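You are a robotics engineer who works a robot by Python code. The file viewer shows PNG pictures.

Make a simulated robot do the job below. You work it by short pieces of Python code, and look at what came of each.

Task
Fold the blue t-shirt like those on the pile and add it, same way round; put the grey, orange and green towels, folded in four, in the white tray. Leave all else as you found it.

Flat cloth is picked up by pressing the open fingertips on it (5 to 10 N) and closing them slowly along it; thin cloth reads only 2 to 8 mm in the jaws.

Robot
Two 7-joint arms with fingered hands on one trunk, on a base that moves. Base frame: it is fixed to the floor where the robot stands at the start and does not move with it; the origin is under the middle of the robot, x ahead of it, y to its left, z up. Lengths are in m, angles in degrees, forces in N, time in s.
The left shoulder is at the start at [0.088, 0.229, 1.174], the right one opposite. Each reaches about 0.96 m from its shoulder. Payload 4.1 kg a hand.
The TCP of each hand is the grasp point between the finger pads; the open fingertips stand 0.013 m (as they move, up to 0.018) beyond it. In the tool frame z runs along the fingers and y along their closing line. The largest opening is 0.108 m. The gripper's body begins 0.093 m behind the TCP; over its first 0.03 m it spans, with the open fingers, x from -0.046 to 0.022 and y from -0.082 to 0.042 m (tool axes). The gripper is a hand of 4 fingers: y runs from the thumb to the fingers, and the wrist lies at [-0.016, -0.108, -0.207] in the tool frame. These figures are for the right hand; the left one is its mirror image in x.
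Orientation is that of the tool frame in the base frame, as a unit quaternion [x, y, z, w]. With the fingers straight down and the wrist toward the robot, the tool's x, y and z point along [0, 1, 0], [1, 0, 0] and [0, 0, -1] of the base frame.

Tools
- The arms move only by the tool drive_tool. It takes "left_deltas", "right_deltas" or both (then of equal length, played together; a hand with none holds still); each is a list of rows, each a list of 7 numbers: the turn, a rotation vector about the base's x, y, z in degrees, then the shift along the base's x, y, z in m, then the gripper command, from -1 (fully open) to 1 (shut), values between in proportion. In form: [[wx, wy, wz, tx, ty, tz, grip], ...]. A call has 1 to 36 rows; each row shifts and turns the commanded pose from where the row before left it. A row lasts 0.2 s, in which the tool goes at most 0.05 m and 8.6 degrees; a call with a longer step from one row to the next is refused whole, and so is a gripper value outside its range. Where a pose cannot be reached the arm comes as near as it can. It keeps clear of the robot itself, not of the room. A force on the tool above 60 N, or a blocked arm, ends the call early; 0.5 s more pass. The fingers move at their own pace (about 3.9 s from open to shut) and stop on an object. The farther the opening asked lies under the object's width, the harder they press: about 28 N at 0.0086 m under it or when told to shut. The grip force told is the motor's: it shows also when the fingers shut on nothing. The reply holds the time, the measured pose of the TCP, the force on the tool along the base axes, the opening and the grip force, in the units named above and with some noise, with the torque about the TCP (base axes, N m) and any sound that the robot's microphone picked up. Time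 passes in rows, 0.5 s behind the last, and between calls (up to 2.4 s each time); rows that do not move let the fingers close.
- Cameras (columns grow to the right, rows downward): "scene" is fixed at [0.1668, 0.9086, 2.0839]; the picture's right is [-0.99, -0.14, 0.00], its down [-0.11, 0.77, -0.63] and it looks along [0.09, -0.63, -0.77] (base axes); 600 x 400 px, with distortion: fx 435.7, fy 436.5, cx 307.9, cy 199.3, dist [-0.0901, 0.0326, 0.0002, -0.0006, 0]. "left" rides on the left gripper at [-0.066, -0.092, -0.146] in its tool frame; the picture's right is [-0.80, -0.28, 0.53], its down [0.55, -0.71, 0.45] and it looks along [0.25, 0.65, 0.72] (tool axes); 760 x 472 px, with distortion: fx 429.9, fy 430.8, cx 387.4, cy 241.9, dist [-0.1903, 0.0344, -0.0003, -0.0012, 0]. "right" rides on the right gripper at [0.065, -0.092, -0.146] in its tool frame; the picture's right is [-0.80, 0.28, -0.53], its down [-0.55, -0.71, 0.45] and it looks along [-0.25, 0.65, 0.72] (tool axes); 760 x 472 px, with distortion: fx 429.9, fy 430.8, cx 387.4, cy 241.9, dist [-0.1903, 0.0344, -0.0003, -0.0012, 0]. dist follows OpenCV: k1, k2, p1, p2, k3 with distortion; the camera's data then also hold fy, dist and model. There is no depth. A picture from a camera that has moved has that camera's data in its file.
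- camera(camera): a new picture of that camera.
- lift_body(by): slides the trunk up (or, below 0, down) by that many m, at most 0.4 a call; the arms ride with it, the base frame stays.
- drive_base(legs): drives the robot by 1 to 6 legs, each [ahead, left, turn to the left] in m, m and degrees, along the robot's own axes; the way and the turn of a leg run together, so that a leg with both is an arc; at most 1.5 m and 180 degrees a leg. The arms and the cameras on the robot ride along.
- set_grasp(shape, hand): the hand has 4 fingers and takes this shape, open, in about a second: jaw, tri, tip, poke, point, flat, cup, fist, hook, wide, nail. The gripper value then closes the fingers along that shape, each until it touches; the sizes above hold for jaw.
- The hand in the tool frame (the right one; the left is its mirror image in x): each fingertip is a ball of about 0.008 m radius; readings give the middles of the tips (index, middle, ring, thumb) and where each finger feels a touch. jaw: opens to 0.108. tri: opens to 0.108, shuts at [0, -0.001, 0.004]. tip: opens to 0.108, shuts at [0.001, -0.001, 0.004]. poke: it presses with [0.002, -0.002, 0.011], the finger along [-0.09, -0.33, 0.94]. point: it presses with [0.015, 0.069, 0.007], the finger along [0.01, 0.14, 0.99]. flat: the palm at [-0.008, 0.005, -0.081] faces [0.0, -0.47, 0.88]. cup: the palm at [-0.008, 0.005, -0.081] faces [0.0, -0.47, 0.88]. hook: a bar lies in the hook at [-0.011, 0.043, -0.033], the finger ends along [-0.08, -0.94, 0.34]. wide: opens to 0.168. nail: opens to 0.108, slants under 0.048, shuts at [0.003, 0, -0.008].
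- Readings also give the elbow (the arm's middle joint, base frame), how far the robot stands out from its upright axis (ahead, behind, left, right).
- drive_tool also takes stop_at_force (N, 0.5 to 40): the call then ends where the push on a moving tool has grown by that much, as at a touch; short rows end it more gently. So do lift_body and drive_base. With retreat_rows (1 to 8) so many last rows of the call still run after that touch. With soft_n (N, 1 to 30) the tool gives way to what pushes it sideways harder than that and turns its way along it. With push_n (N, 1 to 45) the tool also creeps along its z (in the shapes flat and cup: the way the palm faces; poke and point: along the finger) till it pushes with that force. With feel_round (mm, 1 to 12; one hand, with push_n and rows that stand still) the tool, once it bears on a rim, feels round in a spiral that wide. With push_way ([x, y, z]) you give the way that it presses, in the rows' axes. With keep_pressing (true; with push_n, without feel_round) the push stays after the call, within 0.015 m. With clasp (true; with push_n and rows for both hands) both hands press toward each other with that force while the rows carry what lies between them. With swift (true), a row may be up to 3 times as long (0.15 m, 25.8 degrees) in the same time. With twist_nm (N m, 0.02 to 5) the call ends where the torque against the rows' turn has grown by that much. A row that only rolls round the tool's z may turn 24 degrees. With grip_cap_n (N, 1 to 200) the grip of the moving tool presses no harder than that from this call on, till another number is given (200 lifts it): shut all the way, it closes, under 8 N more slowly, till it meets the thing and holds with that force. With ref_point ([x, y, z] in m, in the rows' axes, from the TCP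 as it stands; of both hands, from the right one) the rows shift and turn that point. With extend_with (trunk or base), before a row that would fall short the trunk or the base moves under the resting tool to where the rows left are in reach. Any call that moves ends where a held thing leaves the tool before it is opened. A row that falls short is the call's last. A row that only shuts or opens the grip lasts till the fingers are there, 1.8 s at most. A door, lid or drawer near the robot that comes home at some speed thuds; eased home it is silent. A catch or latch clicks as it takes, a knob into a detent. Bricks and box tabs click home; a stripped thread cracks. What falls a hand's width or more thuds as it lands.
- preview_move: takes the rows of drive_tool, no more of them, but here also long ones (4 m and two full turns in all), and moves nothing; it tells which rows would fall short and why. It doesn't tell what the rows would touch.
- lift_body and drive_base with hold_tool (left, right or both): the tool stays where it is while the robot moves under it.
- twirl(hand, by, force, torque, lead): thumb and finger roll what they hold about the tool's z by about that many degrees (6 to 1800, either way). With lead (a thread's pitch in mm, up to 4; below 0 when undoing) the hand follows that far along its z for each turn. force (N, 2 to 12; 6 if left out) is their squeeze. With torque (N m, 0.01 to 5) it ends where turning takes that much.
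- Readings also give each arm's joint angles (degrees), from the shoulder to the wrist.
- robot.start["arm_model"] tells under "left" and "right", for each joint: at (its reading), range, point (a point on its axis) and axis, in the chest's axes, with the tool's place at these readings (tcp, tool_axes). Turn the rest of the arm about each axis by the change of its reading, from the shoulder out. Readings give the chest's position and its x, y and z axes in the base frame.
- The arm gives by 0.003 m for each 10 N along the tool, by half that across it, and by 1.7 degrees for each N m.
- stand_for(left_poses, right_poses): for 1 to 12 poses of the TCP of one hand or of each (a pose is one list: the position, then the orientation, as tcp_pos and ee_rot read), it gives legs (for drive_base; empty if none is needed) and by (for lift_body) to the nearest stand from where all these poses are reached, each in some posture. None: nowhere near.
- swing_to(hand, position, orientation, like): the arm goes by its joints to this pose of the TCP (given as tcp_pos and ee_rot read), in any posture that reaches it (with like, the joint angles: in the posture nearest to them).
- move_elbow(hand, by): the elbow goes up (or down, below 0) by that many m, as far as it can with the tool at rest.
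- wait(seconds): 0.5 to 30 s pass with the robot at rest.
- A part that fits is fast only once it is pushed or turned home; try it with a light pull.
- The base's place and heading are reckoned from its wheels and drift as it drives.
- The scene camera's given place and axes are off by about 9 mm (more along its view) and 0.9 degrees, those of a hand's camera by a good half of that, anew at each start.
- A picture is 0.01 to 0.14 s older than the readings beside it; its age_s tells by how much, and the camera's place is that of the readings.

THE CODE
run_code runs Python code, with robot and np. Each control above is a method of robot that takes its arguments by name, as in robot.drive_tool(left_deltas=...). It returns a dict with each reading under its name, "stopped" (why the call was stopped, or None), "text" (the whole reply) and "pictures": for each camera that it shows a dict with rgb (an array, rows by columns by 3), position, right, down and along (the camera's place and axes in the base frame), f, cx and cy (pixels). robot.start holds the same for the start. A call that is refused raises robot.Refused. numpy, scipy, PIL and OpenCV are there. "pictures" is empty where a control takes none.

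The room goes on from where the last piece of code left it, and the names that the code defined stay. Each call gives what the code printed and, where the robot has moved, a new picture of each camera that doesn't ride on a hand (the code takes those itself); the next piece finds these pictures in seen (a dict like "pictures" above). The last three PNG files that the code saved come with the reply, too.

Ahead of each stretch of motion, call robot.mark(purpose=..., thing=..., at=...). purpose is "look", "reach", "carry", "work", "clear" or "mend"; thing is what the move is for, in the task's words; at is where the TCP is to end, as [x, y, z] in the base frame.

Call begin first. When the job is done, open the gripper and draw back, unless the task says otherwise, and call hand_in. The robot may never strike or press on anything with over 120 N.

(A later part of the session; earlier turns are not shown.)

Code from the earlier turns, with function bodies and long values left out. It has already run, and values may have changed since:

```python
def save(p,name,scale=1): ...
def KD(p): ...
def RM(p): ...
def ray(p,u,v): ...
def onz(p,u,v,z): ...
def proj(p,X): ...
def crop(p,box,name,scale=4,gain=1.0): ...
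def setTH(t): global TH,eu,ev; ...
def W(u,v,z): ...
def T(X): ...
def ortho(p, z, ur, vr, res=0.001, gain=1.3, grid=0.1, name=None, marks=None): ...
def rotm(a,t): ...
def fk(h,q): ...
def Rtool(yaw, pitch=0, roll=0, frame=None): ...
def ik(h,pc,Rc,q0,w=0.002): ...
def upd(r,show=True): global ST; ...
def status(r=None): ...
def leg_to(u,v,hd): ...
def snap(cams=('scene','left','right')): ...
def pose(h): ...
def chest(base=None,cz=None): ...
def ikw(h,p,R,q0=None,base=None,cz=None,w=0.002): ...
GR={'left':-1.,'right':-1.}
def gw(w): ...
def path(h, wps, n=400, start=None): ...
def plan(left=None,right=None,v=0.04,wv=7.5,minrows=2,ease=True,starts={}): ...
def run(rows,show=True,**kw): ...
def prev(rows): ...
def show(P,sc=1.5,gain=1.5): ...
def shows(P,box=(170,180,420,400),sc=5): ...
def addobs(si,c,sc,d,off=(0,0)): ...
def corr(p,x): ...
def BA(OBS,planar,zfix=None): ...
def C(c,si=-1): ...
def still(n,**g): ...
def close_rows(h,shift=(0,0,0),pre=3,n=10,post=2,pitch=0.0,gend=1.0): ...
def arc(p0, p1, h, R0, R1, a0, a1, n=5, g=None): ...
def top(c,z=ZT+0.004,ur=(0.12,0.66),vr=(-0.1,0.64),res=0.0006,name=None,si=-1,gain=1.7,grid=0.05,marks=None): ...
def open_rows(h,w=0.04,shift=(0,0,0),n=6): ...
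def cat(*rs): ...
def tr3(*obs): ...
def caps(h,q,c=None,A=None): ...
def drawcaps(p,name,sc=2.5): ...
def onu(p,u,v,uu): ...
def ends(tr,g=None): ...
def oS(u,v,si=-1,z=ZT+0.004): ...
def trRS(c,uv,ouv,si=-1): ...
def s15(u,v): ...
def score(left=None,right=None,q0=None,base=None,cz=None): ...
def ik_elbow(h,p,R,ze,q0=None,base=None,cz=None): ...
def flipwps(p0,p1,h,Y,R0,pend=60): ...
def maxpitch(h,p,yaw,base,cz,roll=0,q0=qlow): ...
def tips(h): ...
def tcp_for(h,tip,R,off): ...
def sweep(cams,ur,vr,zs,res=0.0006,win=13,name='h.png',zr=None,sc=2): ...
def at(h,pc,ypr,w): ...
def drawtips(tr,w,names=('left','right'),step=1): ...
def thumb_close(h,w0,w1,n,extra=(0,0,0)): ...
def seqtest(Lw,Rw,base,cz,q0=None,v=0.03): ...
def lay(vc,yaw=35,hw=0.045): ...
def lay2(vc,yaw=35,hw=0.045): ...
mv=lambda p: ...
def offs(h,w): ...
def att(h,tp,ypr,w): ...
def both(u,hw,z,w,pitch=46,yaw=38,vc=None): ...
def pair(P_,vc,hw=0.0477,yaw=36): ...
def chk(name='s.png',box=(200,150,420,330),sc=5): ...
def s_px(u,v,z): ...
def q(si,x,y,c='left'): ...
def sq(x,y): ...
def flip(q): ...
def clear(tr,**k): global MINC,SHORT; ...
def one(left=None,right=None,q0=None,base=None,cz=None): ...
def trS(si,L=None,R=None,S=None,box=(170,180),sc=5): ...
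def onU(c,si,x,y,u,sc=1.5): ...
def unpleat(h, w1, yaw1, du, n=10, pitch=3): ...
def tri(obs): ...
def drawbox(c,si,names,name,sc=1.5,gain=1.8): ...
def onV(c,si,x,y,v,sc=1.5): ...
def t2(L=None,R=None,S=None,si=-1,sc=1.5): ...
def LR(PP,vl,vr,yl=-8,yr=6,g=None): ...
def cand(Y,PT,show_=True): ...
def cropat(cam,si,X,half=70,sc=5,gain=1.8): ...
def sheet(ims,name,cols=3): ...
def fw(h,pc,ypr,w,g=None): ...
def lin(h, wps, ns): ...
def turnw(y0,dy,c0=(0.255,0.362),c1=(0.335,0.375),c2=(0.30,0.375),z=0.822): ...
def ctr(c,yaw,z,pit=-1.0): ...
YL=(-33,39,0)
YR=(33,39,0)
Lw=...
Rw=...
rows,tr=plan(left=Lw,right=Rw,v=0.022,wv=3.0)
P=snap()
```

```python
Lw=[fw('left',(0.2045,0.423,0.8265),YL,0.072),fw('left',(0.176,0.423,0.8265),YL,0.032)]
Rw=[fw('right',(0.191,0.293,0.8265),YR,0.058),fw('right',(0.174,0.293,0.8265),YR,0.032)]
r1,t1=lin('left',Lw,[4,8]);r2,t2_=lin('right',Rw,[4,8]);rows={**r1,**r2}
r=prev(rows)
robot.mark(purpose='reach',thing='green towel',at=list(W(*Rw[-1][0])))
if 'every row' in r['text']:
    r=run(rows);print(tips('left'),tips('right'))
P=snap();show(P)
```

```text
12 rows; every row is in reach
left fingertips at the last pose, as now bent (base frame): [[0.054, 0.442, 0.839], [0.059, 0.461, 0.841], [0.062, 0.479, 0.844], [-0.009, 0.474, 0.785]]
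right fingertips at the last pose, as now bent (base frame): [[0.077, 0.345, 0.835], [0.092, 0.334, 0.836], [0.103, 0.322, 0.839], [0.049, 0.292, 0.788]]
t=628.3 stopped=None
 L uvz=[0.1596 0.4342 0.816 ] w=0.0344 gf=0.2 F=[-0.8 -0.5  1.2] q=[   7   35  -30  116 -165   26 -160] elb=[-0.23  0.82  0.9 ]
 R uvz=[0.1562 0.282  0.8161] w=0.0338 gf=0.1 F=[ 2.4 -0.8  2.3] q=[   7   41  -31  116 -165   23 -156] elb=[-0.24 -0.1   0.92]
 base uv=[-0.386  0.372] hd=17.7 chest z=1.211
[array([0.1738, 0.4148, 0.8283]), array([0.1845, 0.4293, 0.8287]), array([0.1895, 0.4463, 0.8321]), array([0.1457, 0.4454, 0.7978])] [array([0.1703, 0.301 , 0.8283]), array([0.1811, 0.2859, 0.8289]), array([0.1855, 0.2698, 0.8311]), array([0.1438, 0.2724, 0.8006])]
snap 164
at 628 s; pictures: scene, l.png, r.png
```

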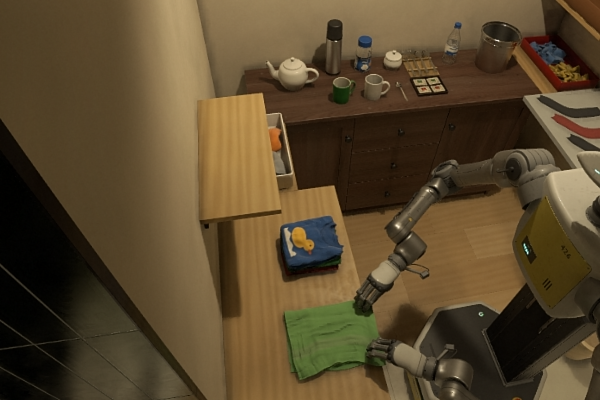

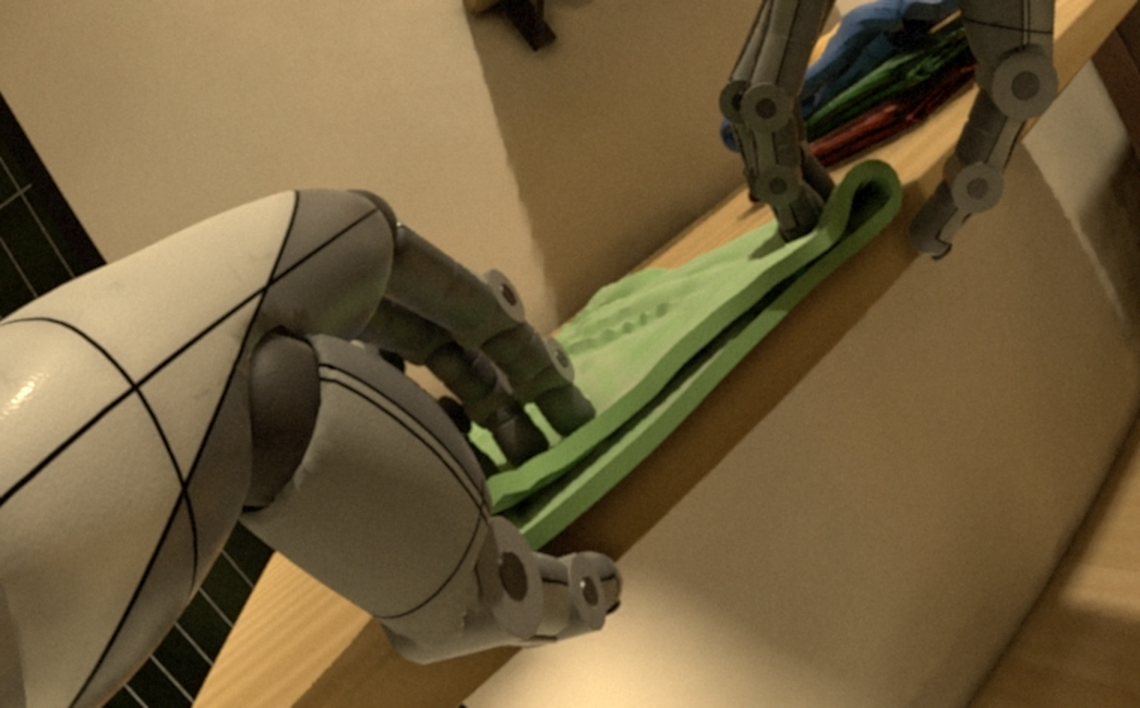

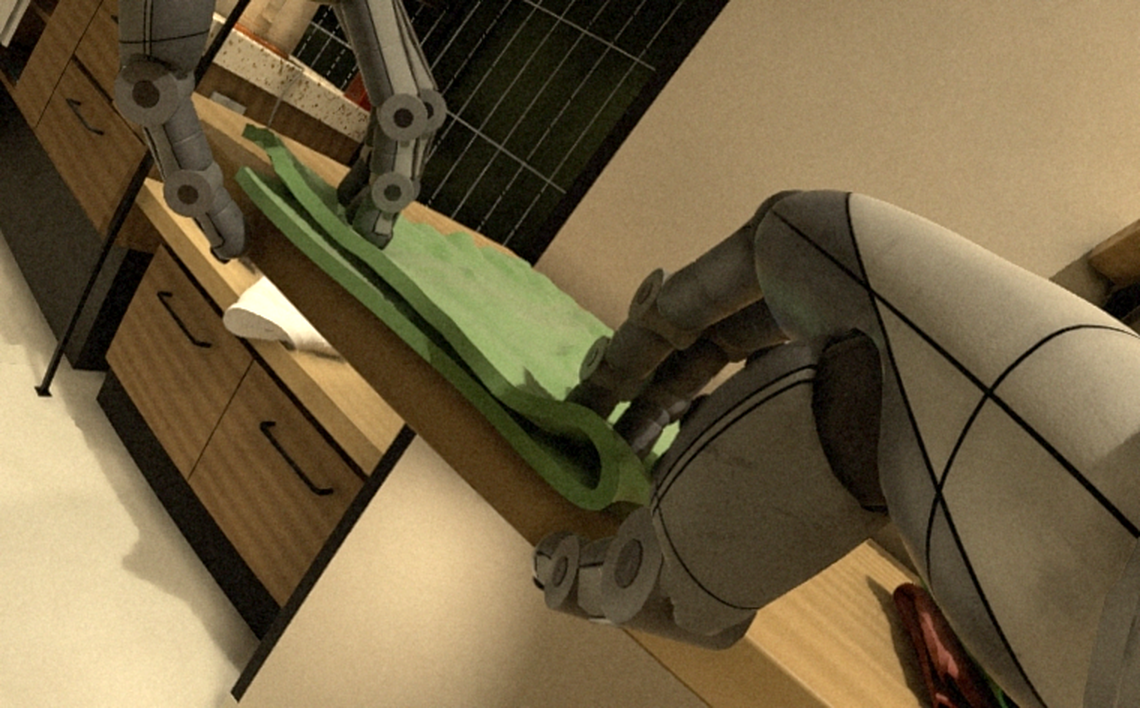

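```python
print(t2(L=(897,190),R=(600,503)),T(onz(C('right'),240/1.5,175/1.5,0.817)))
def seqs(h,Y,v): return [fw(h,(0.1665,v,0.8285),Y,0.025),fw(h,(0.161,v,0.8305),Y,0.014),fw(h,(0.159,v,0.834),Y,0.009,1.0)]
Lw=seqs('left',YL,0.422);Rw=seqs('right',YR,0.2935)
r1,t1=lin('left',Lw,[4,3,3]);r2,t2_=lin('right',Rw,[4,3,3]);rows=cat({**r1,**r2},still(2,left=1.0,right=1.0))
r=prev(rows)
robot.mark(purpose='reach',thing='green towel',at=list(W(*Rw[-1][0])))
if 'every row' in r['text']:
    r=run(rows,grip_cap_n=14);print(tips('left'),tips('right'))
P=snap();show(P)
s=top('scene',0.824,(0.10,0.47),(0.20,0.54),0.0004,'s.png',-1,1.5,0.02)
```

```text
(array([0.147, 0.276, 0.819]), [0.0017, 0.0017]) [0.138  0.4499 0.817 ]
12 rows; every row is in reach
left fingertips at the last pose, as now bent (base frame): [[0.032, 0.437, 0.841], [0.037, 0.455, 0.841], [0.037, 0.473, 0.844], [-0.005, 0.459, 0.81]]
right fingertips at the last pose, as now bent (base frame): [[0.064, 0.341, 0.84], [0.077, 0.33, 0.841], [0.088, 0.316, 0.843], [0.046, 0.306, 0.812]]
t=631.2 stopped=None
 L uvz=[0.148  0.4271 0.8289] w=0.0117 gf=14.3 F=[-1.1 -2.1 -1.8] q=[   6   34  -30  119 -165   29 -161] elb=[-0.24  0.81  0.89]
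 R uvz=[0.1494 0.2867 0.8286] w=0.0121 gf=14.0 F=[ 0.6  0.8 -0.2] q=[   7   40  -30  119 -164   26 -157] elb=[-0.24 -0.1   0.91]
 base uv=[-0.386  0.372] hd=17.7 chest z=1.211
[array([0.1548, 0.4118, 0.8348]), array([0.1646, 0.4287, 0.834 ]), array([0.1685, 0.4461, 0.8336]), array([0.1434, 0.4277, 0.825 ])] [array([0.1551, 0.2993, 0.8327]), array([0.1654, 0.2851, 0.8339]), array([0.1713, 0.2678, 0.8349]), array([0.1443, 0.2857, 0.8233])]
snap 165
at 631 s; pictures: scene, l.png, r.png, s.png
```

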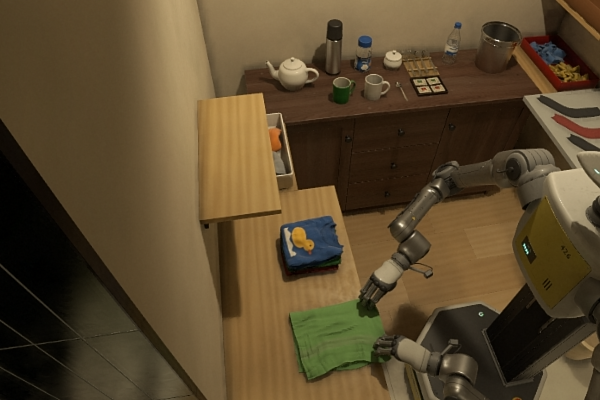

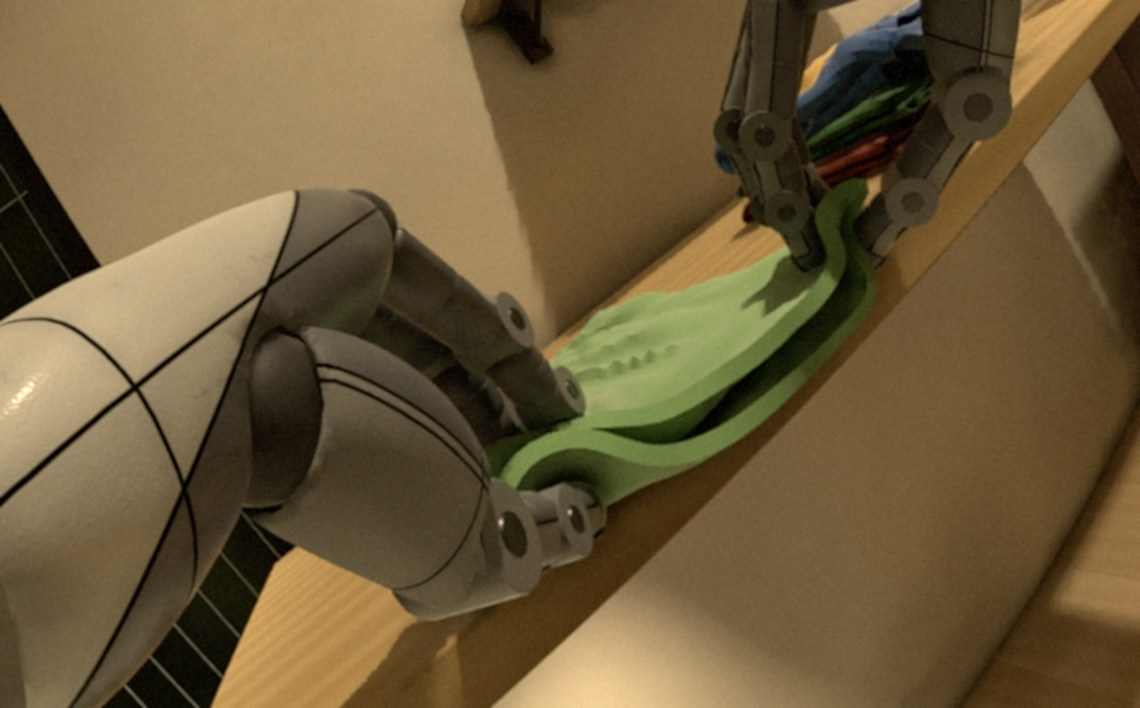

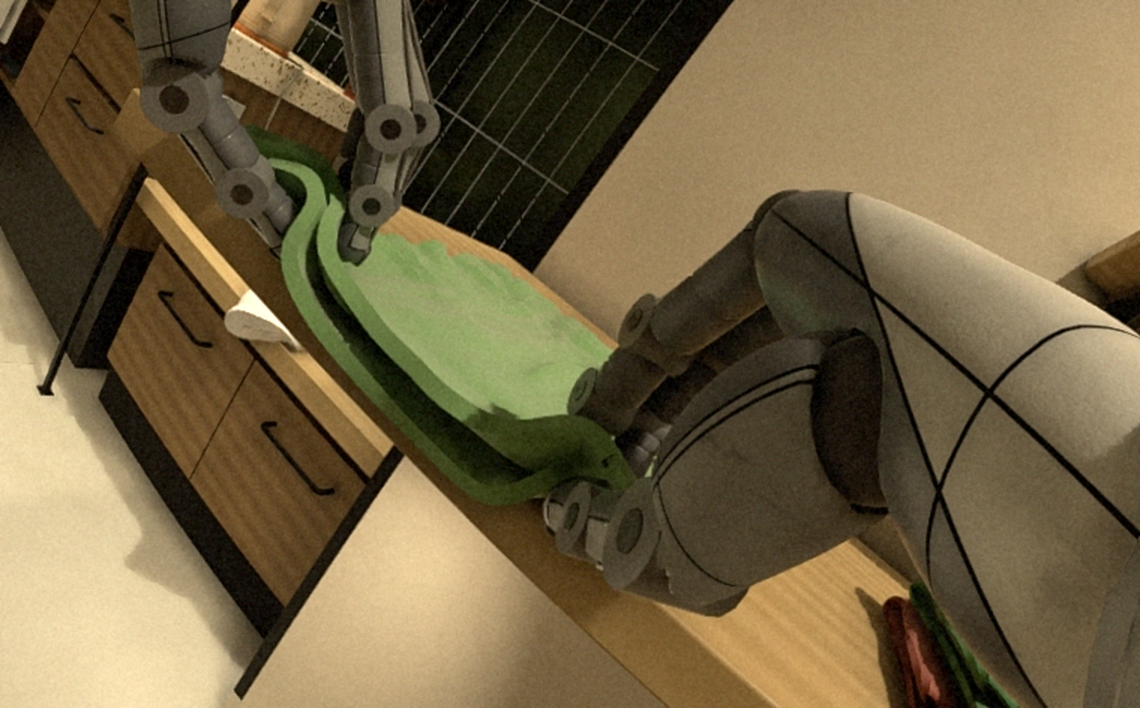

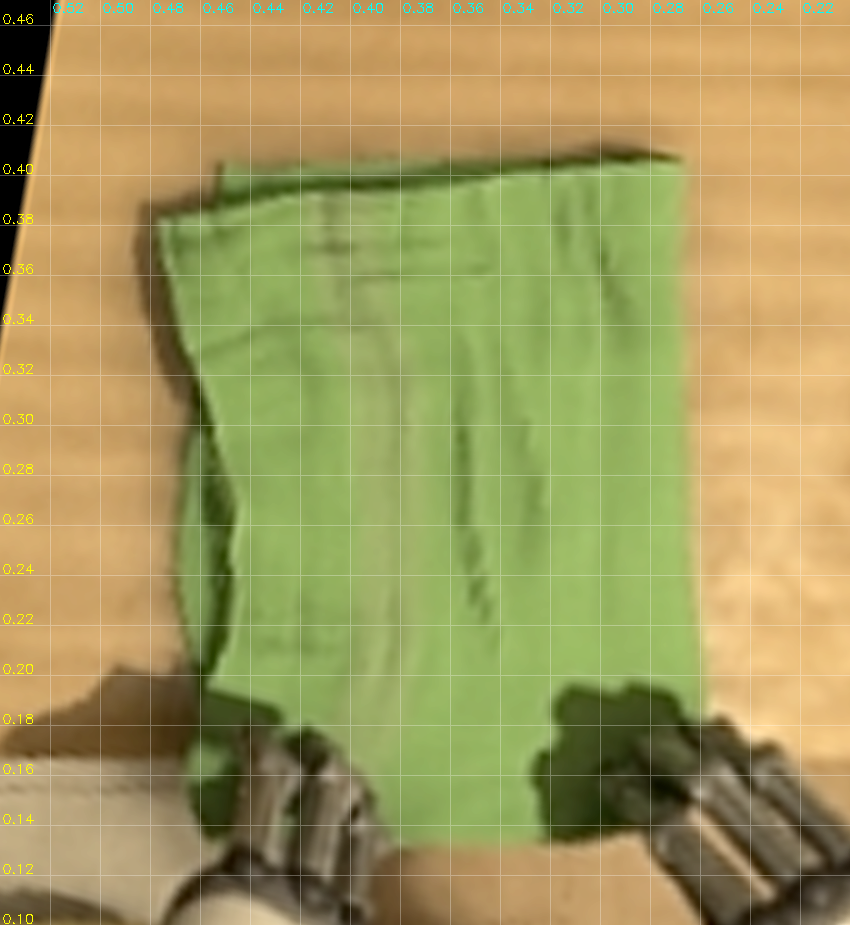

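```python
PP=[((0.158,0.87),36,33),((0.205,0.912),27,32),((0.268,0.923),17,29),((0.326,0.90),9,25),((0.353,0.868),4,23),((0.364,0.851),2,22)]
Lw=[((u,0.4275,z),Rtool(-ti,p,0),1.0) for (u,z),p,ti in PP]
Rw=[((u+0.002,0.289+0.002*min(i,2),z),Rtool(ti,p,0),1.0) for i,((u,z),p,ti) in enumerate(PP)]
rows,tr=plan(left=Lw,right=Rw,v=0.014,wv=2.5)
clear(tr);r=prev(rows)
robot.mark(purpose='work',thing='green towel',at=list(W(*Rw[-1][0])))
if 'every row' in r['text'] and MINC>0.02:
    r=run(rows)
P=snap();show(P)
s=top('scene',0.83,(0.15,0.47),(0.20,0.54),0.0004,'s.png',-1,1.5,0.02)
```

```text
n 24 short {} {'arms': ((0.043), 'cam', 'cam', 23)} {'left': array([  49.,   22.,  -28.,   71., -145.,   66., -169.]), 'right': array([  50.,   28.,  -33.,   71., -139.,   63., -168.])}
23 rows; every row is in reach
left fingertips at the last pose, as now bent (base frame): [[0.232, 0.508, 0.848], [0.232, 0.527, 0.847], [0.228, 0.544, 0.85], [0.212, 0.516, 0.85]]
right fingertips at the last pose, as now bent (base frame): [[0.263, 0.403, 0.847], [0.277, 0.391, 0.847], [0.285, 0.375, 0.851], [0.254, 0.386, 0.849]]
t=636.5 stopped=None
 L uvz=[0.3643 0.4277 0.8517] w=0.0050 gf=14.2 F=[-0.5 -1.2  2.1] q=[  57   31  -48   72 -133   58 -157] elb=[0.03 0.73 1.06]
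 R uvz=[0.3658 0.2944 0.8506] w=0.0059 gf=14.0 F=[-0.5  1.2  2.3] q=[  55   33  -46   72 -132   58 -160] elb=[ 0.03 -0.    1.06]
 base uv=[-0.386  0.372] hd=17.7 chest z=1.210
snap 166
at 636 s; pictures: scene, l.png, r.png, s.png
```

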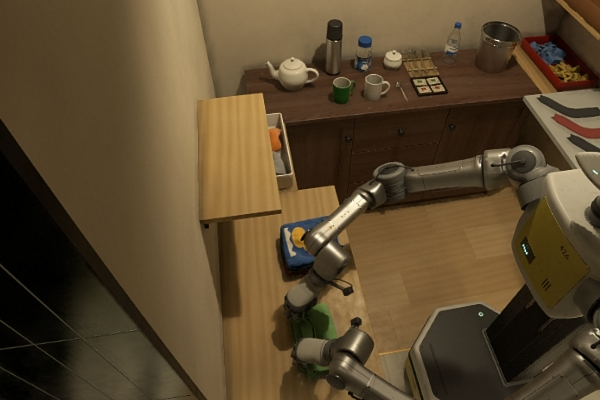

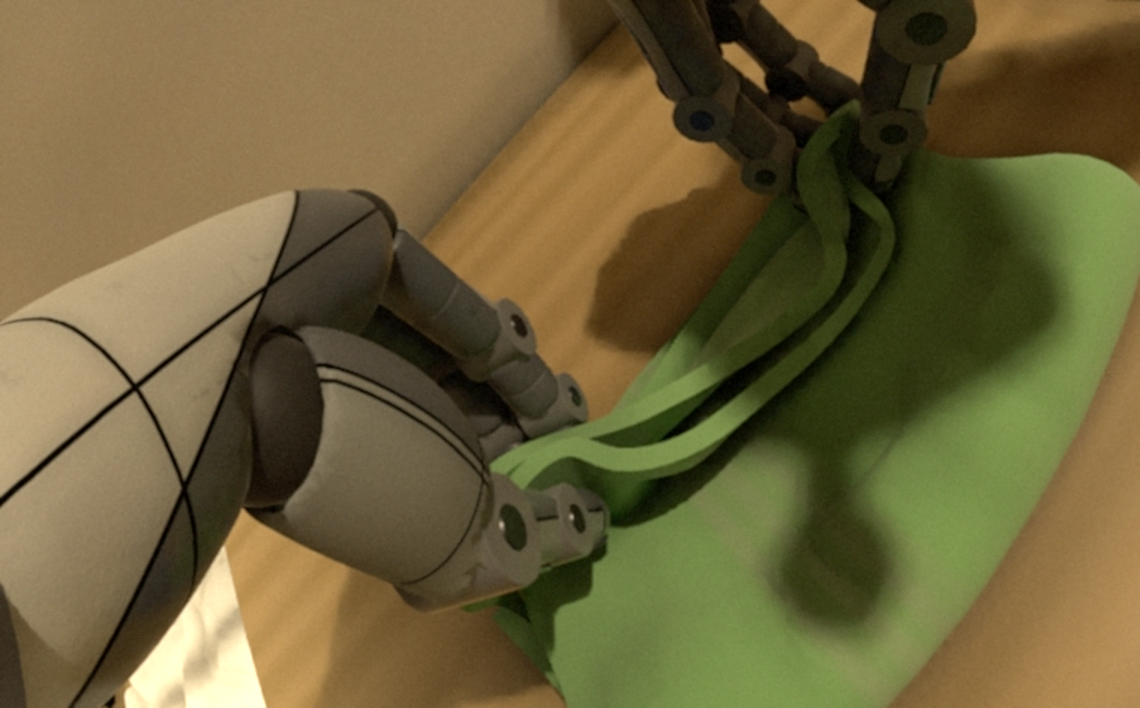

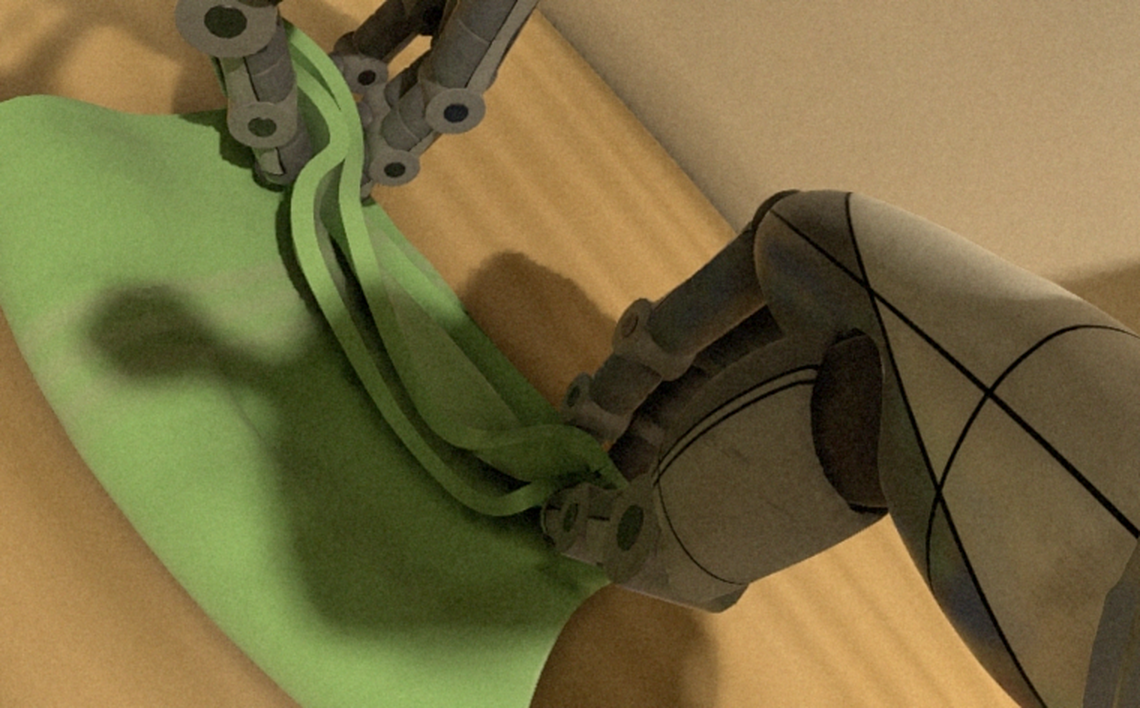

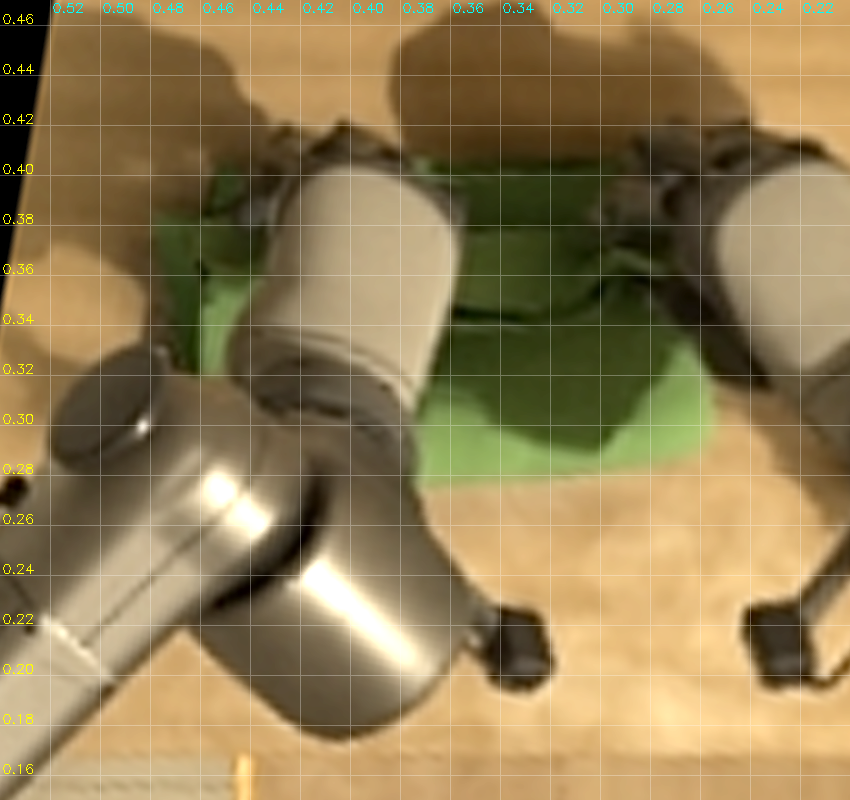

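```python
pl=T(pose('left')[0]);pr=T(pose('right')[0]);RLc=pose('left')[1];RRc=pose('right')[1]
g=gw(0.044)
r1,t1=lin('left',[(pl+[0.006,0,0],RLc,gw(0.02)),(pl+[0.021,0,0.003],RLc,g),(pl+[0.03,0,0.024],RLc,g),(pl+[0.015,0.02,0.085],RLc,g)],[3,5,2,3])
r2,t2_=lin('right',[(pr+[0.006,0,0],RRc,gw(0.02)),(pr+[0.021,0,0.003],RRc,g),(pr+[0.03,0,0.024],RRc,g),(pr+[0.015,-0.005,0.085],RRc,g)],[3,5,2,3])
rows={**r1,**r2};tr={**t1,**t2_}
for k in rows:
    for i in range(3): rows[k][i][6]=gw(0.02)
clear(tr);r=prev(rows)
robot.mark(purpose='clear',thing='green towel',at=list(W(*(pr+[0.015,-0.005,0.085]))))
if 'every row' in r['text'] and MINC>0.01:
    r=run(rows)
P=snap();show(P)
s=top('scene',0.835,(0.15,0.47),(0.20,0.54),0.0004,'s.png',-1,1.5,0.02)
```

```text
n 14 short {} {('right', 'shelf'): ((0.044), 'wrist', 12), 'arms': ((0.044), 'cam', 'cam', 0)} {'left': array([  62.,   35.,  -45.,   72., -127.,   63., -161.]), 'right': array([  62.,   35.,  -44.,   72., -127.,   64., -162.])}
13 rows; every row is in reach
left fingertips at the last pose, as now bent (base frame): [[0.237, 0.531, 0.931], [0.238, 0.55, 0.932], [0.234, 0.568, 0.936], [0.22, 0.541, 0.934]]
right fingertips at the last pose, as now bent (base frame): [[0.276, 0.402, 0.932], [0.291, 0.389, 0.932], [0.298, 0.372, 0.936], [0.268, 0.385, 0.933]]
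t=639.6 stopped=None
 L uvz=[0.3798 0.4478 0.9354] w=0.0419 gf=0.1 F=[-1.1 -0.3 -1.8] q=[  62   35  -45   73 -127   64 -160] elb=[0.05 0.75 1.1 ]
 R uvz=[0.3815 0.2885 0.9359] w=0.0419 gf=0.1 F=[ 0.7  0.9 -1.4] q=[  61   36  -43   73 -127   64 -161] elb=[ 0.04 -0.01  1.1 ]
 base uv=[-0.386  0.372] hd=17.7 chest z=1.211
snap 167
at 640 s; pictures: scene, l.png, r.png, s.png
```

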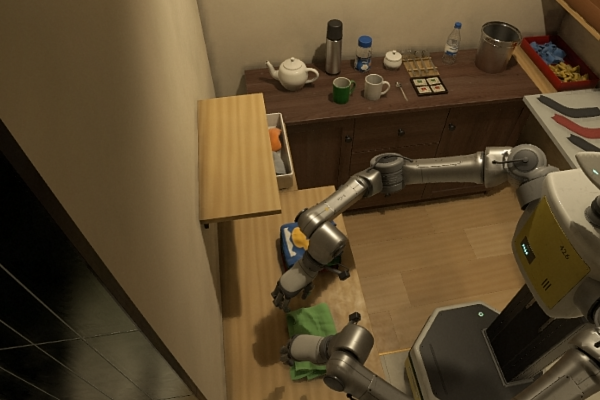

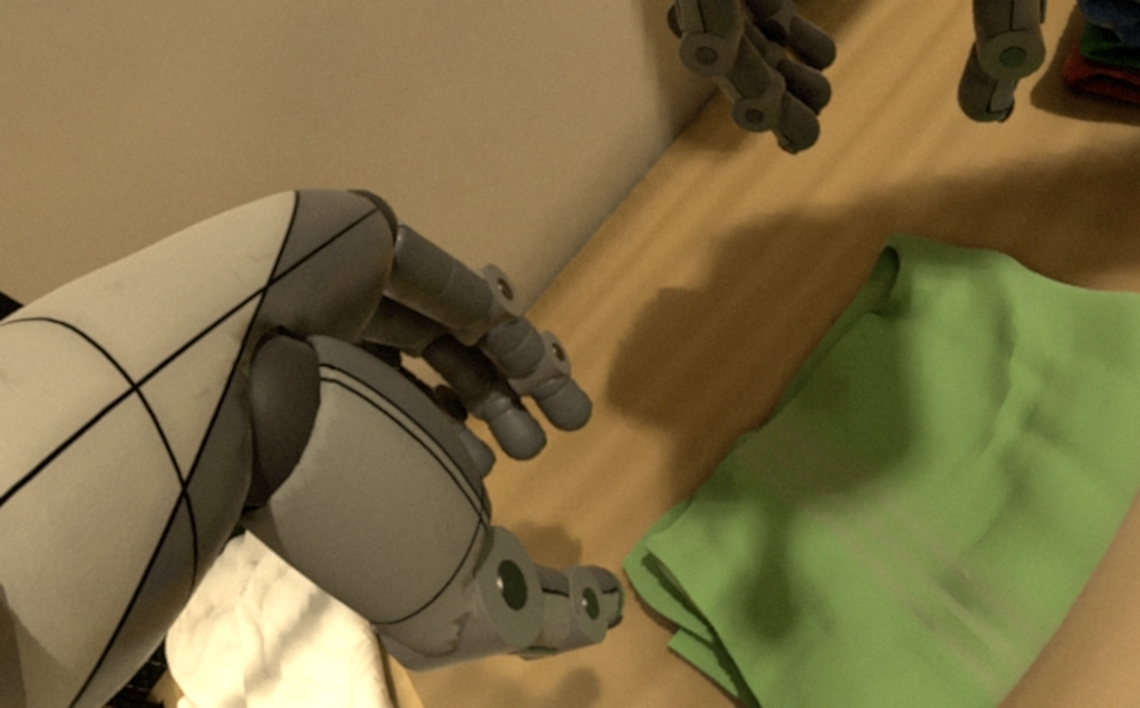

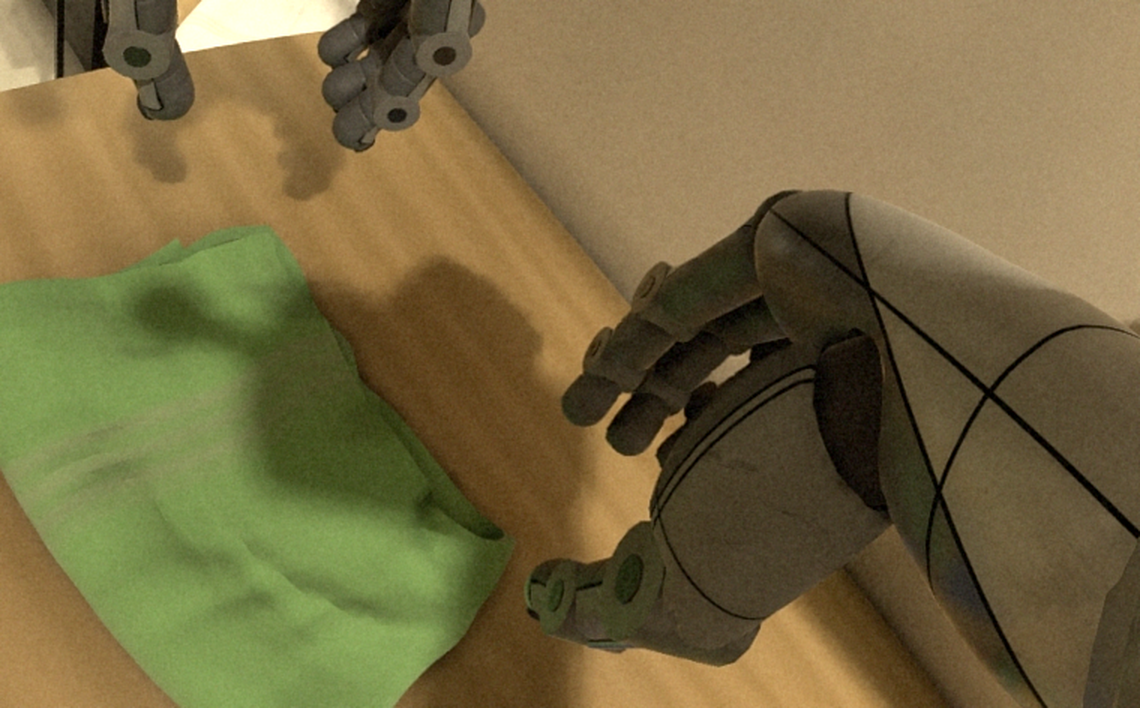

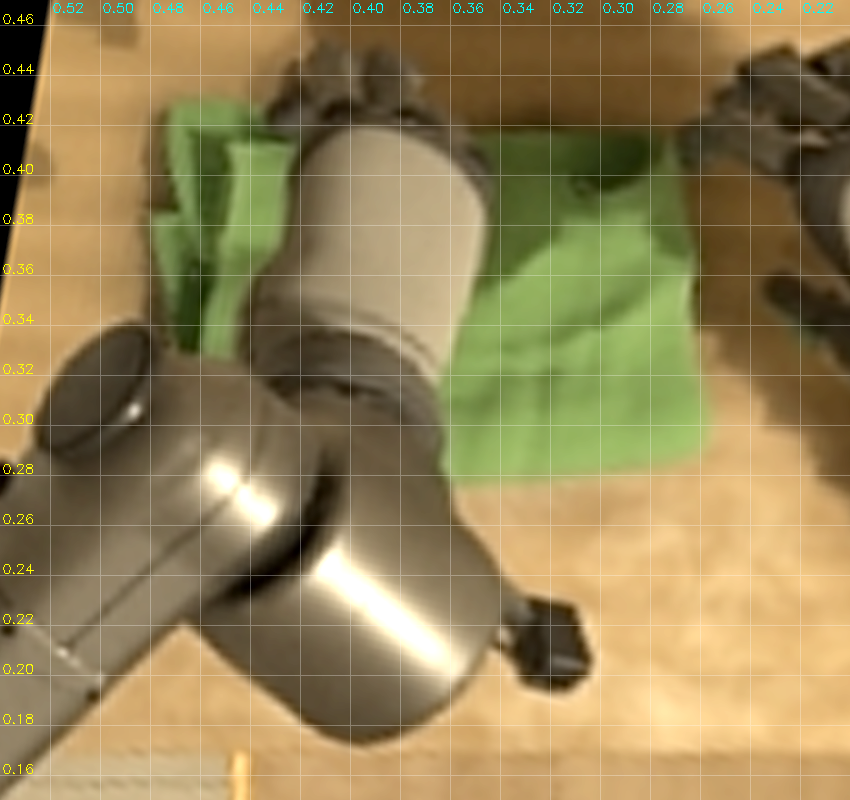

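```python
a=top('left',0.838,(0.22,0.47),(0.22,0.52),0.0004,'a.png',-1,1.9,0.02)
b=top('right',0.838,(0.22,0.47),(0.22,0.52),0.0004,'b.png',-1,1.9,0.02)
def cl(c,yaw,z,pit=1.0):
    R=Rtool(yaw,pit,0);return (np.array([c[0],c[1],z])-0.005*T(R[:,0])*[1,1,0],R,-1.0)
Y0=78
Lw=[cl((0.37,0.44),5,0.93),cl((0.35,0.38),62,0.895),cl((0.346,0.364),Y0,0.85)]
Rw=[((0.27,0.21,0.97),Rtool(26,10,0),gw(0.06)),((0.15,0.14,0.97),Rtool(30,20,0),gw(0.07)),((0.12,0.13,0.965),Rtool(31,22,0),gw(0.07))]
rows,tr=plan(left=Lw,right=Rw,v=0.03,wv=6.5)
qs=clear(tr);r=prev(rows)
TW=[cl((0.33,0.36),Y0-30,0.85),cl((0.295,0.35),Y0-68,0.85),cl((0.245,0.34),Y0-93,0.85)]
rows2,tr2=plan(left=TW,starts=ends(tr,-1.0),v=0.009,wv=4)
n2=len(tr2['left'][0])
clear({**tr2,'right':(np.repeat(tr['right'][0][-1:],n2,0),np.repeat(tr['right'][1][-1:],n2,0))},q0=qs)
r2=prev(cat(rows,rows2))
```

```text
n 19 short {} {('right', 'shelf'): ((0.046), 'wrist', 0)} {'left': array([  81.,   -6.,  -42.,   14., -163.,   97.,  -70.]), 'right': array([  16.,   80.,  -22.,  130., -126.,   35., -150.])}
18 rows; every row is in reach
left fingertips at the last pose, as now bent (base frame): [[0.231, 0.482, 0.847], [0.212, 0.48, 0.847], [0.194, 0.479, 0.851], [0.226, 0.422, 0.847]]
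right fingertips at the last pose, as now bent (base frame): [[0.086, 0.187, 0.971], [0.1, 0.175, 0.971], [0.113, 0.163, 0.975], [0.058, 0.138, 0.95]]
n 26 short {} {} {'left': array([  63.,   28.,  -63.,   92., -144.,   73., -120.]), 'right': array([  16.,   80.,  -22.,  130., -126.,   35., -150.])}
43 rows; every row is in reach
left fingertips at the last pose, as now bent (base frame): [[0.16, 0.385, 0.847], [0.159, 0.404, 0.847], [0.16, 0.422, 0.851], [0.101, 0.393, 0.847]]
right fingertips at the last pose, as now bent (base frame): [[0.086, 0.187, 0.972], [0.1, 0.175, 0.971], [0.113, 0.163, 0.976], [0.058, 0.139, 0.951]]
at 640 s; pictures: scene, a.png, b.png
```

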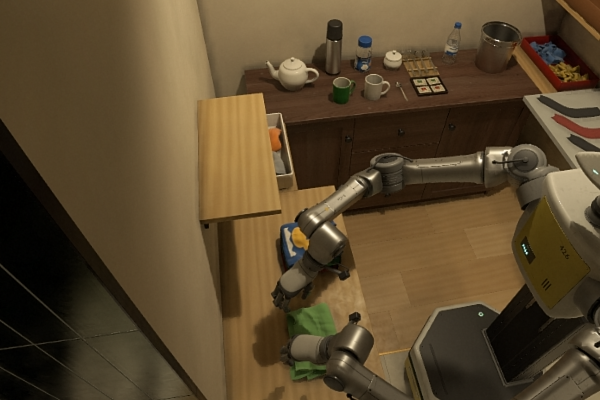

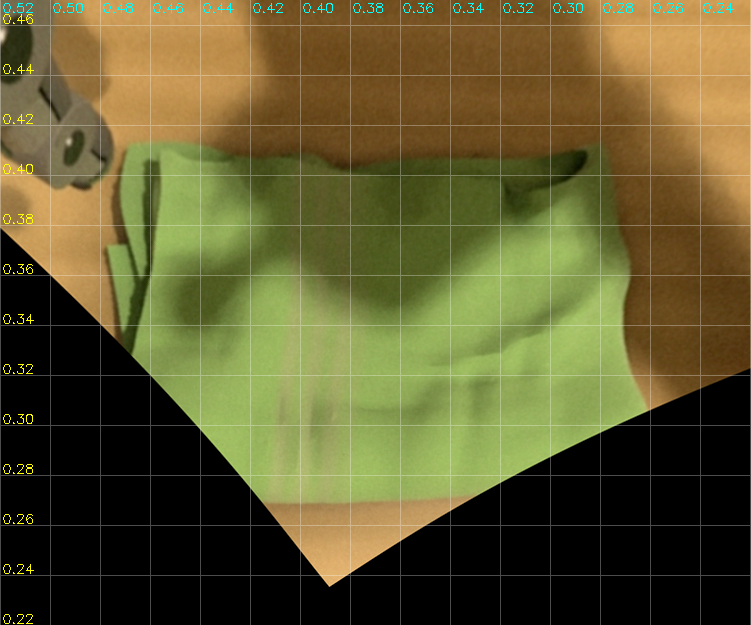

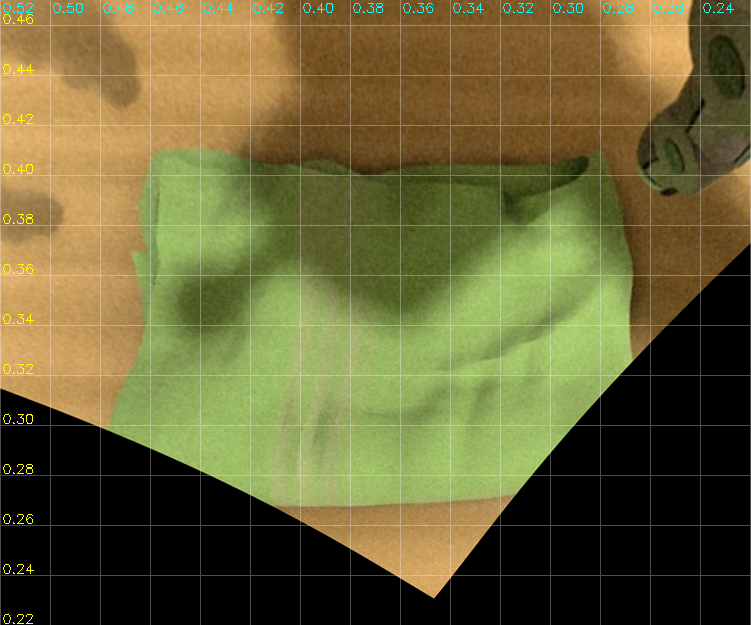

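```python
for Y0 in (50,58,65):
    Lw=[cl((0.37,0.44),0,0.93),cl((0.348,0.38),Y0-14,0.895),cl((0.341,0.366),Y0,0.85)]
    rows,tr=plan(left=Lw,right=Rw,v=0.03,wv=6.5)
    qs=clear(tr)
    TW=[cl((0.325,0.358),Y0-32,0.85),cl((0.29,0.34),Y0-72,0.85),cl((0.24,0.32),Y0-91,0.85)]
    rows2,tr2=plan(left=TW,starts=ends(tr,-1.0),v=0.009,wv=4)
    n2=len(tr2['left'][0])
    clear({**tr2,'right':(np.repeat(tr['right'][0][-1:],n2,0),np.repeat(tr['right'][1][-1:],n2,0))},q0=qs)
    print(Y0,robot.preview_move(**rows)['text'][:60])
```

```text
n 16 short {} {('right', 'shelf'): ((0.046), 'wrist', 0)} {'left': array([  68.,    7.,  -49.,   54., -163.,  100.,  -86.]), 'right': array([  16.,   80.,  -22.,  130., -126.,   35., -150.])}
n 27 short {} {} {'left': array([  59.,   29.,  -59.,   88., -131.,   59., -154.]), 'right': array([  16.,   80.,  -22.,  130., -126.,   35., -150.])}
50 every row is in reach
left fingertips at the last pose, as n
n 17 short {} {('right', 'shelf'): ((0.046), 'wrist', 0)} {'left': array([  70.,    5.,  -48.,   48., -163.,  102.,  -80.]), 'right': array([  16.,   80.,  -22.,  130., -126.,   35., -150.])}
n 27 short {} {} {'left': array([  60.,   29.,  -60.,   90., -136.,   63., -142.]), 'right': array([  16.,   80.,  -22.,  130., -126.,   35., -150.])}
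58 every row is in reach
left fingertips at the last pose, as n
n 18 short {} {('right', 'shelf'): ((0.046), 'wrist', 0)} {'left': array([  72.,    2.,  -47.,   41., -163.,  103.,  -76.]), 'right': array([  16.,   80.,  -22.,  130., -126.,   35., -150.])}
n 27 short {} {} {'left': array([  61.,   28.,  -61.,   91., -141.,   67., -133.]), 'right': array([  16.,   80.,  -22.,  130., -126.,   35., -150.])}
65 every row is in reach
left fingertips at the last pose, as n
at 640 s; pictures: scene
```

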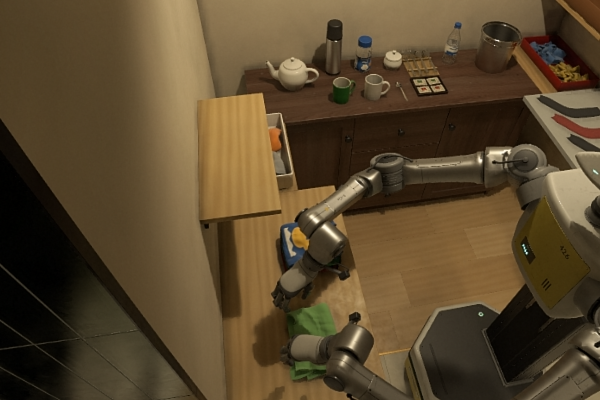

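```python
Y0=58
Lw=[cl((0.37,0.44),0,0.93),cl((0.348,0.38),Y0-14,0.895),cl((0.341,0.366),Y0,0.848)]
rows,tr=plan(left=Lw,right=Rw,v=0.03,wv=6.5)
robot.mark(purpose='reach',thing='green towel',at=list(W(*Lw[-1][0])))
r=run(rows);print(tips('left'))
P=snap();show(P)
s=top('scene',0.835,(0.15,0.47),(0.20,0.54),0.0004,'s.png',-1,1.5,0.02,marks=tips('left'))
```

```text
t=643.9 stopped=None
 L uvz=[0.345  0.3623 0.8481] w=0.1042 gf=0.1 F=[-1.2  0.5 -0.9] q=[  79    8  -70   44 -139   95  -72] elb=[0.08 0.54 1.14]
 R uvz=[0.119  0.1301 0.9637] w=0.0706 gf=0.1 F=[1.2 0.9 0.7] q=[  15   80  -21  130 -126   36 -151] elb=[-0.23 -0.24  1.15]
 base uv=[-0.386  0.372] hd=17.7 chest z=1.210
[array([0.385 , 0.4094, 0.8455]), array([0.3699, 0.4189, 0.8454]), array([0.3543, 0.4297, 0.849 ]), array([0.3064, 0.3148, 0.8449])]
snap 168
at 644 s; pictures: scene, l.png, r.png, s.png
```

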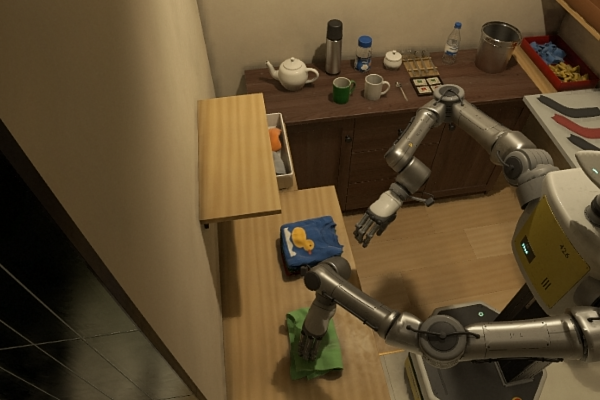

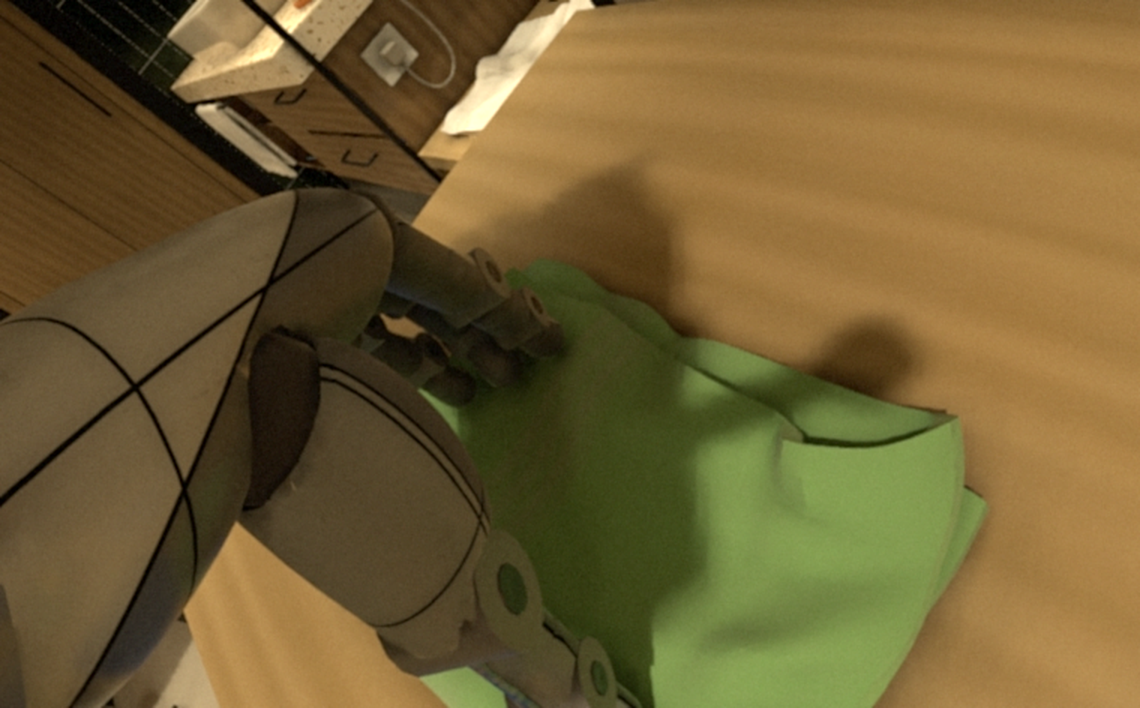

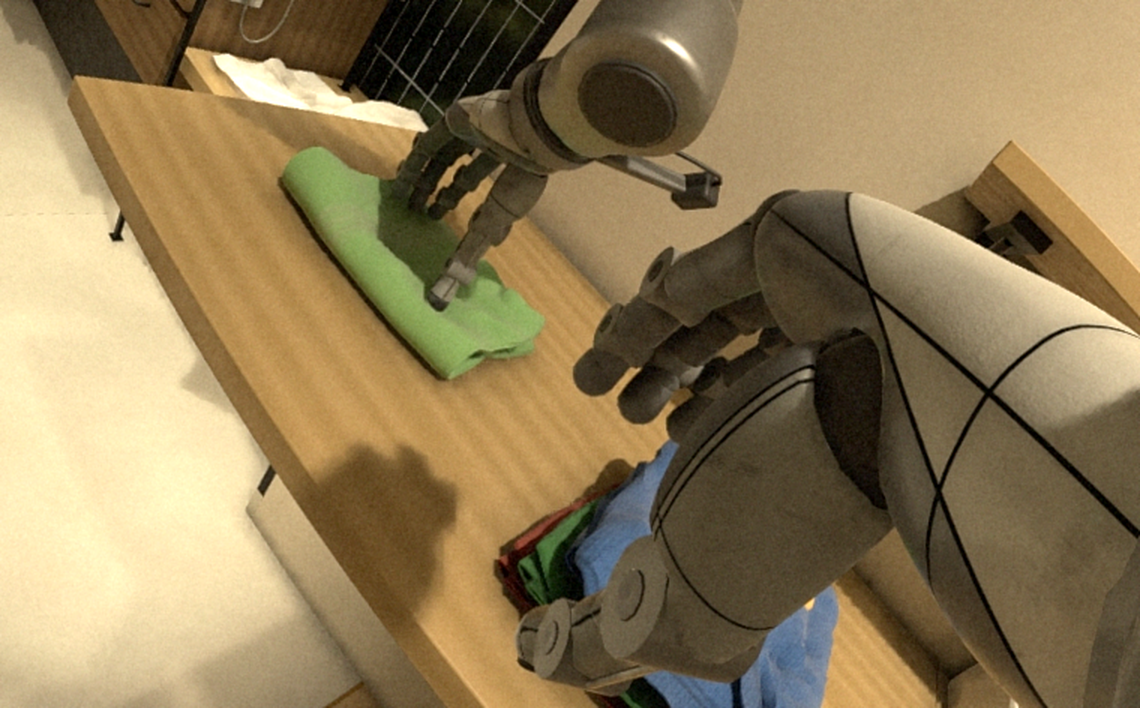

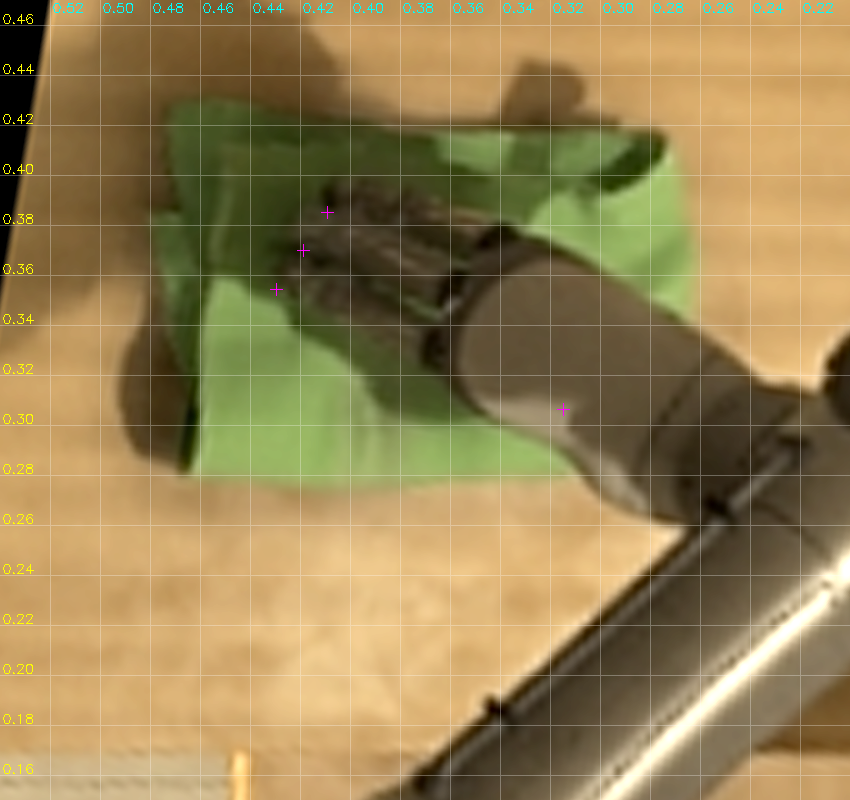

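```python
z0=T(pose('left')[0])[2]
TW=[cl((0.325,0.358),Y0-32,z0),cl((0.29,0.34),Y0-72,z0),cl((0.243,0.32),Y0-91,z0)]
rows2,tr2=plan(left=TW,v=0.009,wv=4)
pre={'left_deltas':[[0,0,0,0,0,-0.003,-1.0]]*2+[[0,0,0,0,0,0,-1.0]]*5}
rows=cat(pre,rows2)
r=prev(rows)
robot.mark(purpose='work',thing='green towel',at=list(W(*TW[-1][0])))
if 'every row' in r['text'] and len(rows['left_deltas'])<=36:
    r=run(rows,push_n=7,push_way=[0,0,-1]);print(tips('left'))
P=snap();show(P)
s=top('scene',0.835,(0.08,0.40),(0.17,0.49),0.0004,'s.png',-1,1.5,0.02,marks=tips('left'))
```

```text
33 rows; every row is in reach
left fingertips at the last pose, as now bent (base frame): [[0.19, 0.349, 0.839], [0.195, 0.366, 0.839], [0.201, 0.385, 0.842], [0.077, 0.397, 0.84]]
t=651.2 stopped=None
 L uvz=[0.2415 0.3158 0.8386] w=0.0983 gf=0.0 F=[0.7 1.1 7. ] q=[  76   31  -83   87 -129   50 -127] elb=[0.08 0.69 1.16]
 R uvz=[0.1194 0.1301 0.9643] w=0.0706 gf=0.0 F=[-0.6  1.2 -0.2] q=[  15   80  -22  130 -126   36 -151] elb=[-0.23 -0.24  1.15]
 base uv=[-0.386  0.372] hd=17.7 chest z=1.210
[array([0.283 , 0.2799, 0.833 ]), array([0.2986, 0.2899, 0.8357]), array([0.3086, 0.3055, 0.8396]), array([0.1984, 0.3521, 0.8359])]
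snap 169
at 651 s; pictures: scene, l.png, r.png, s.png
```

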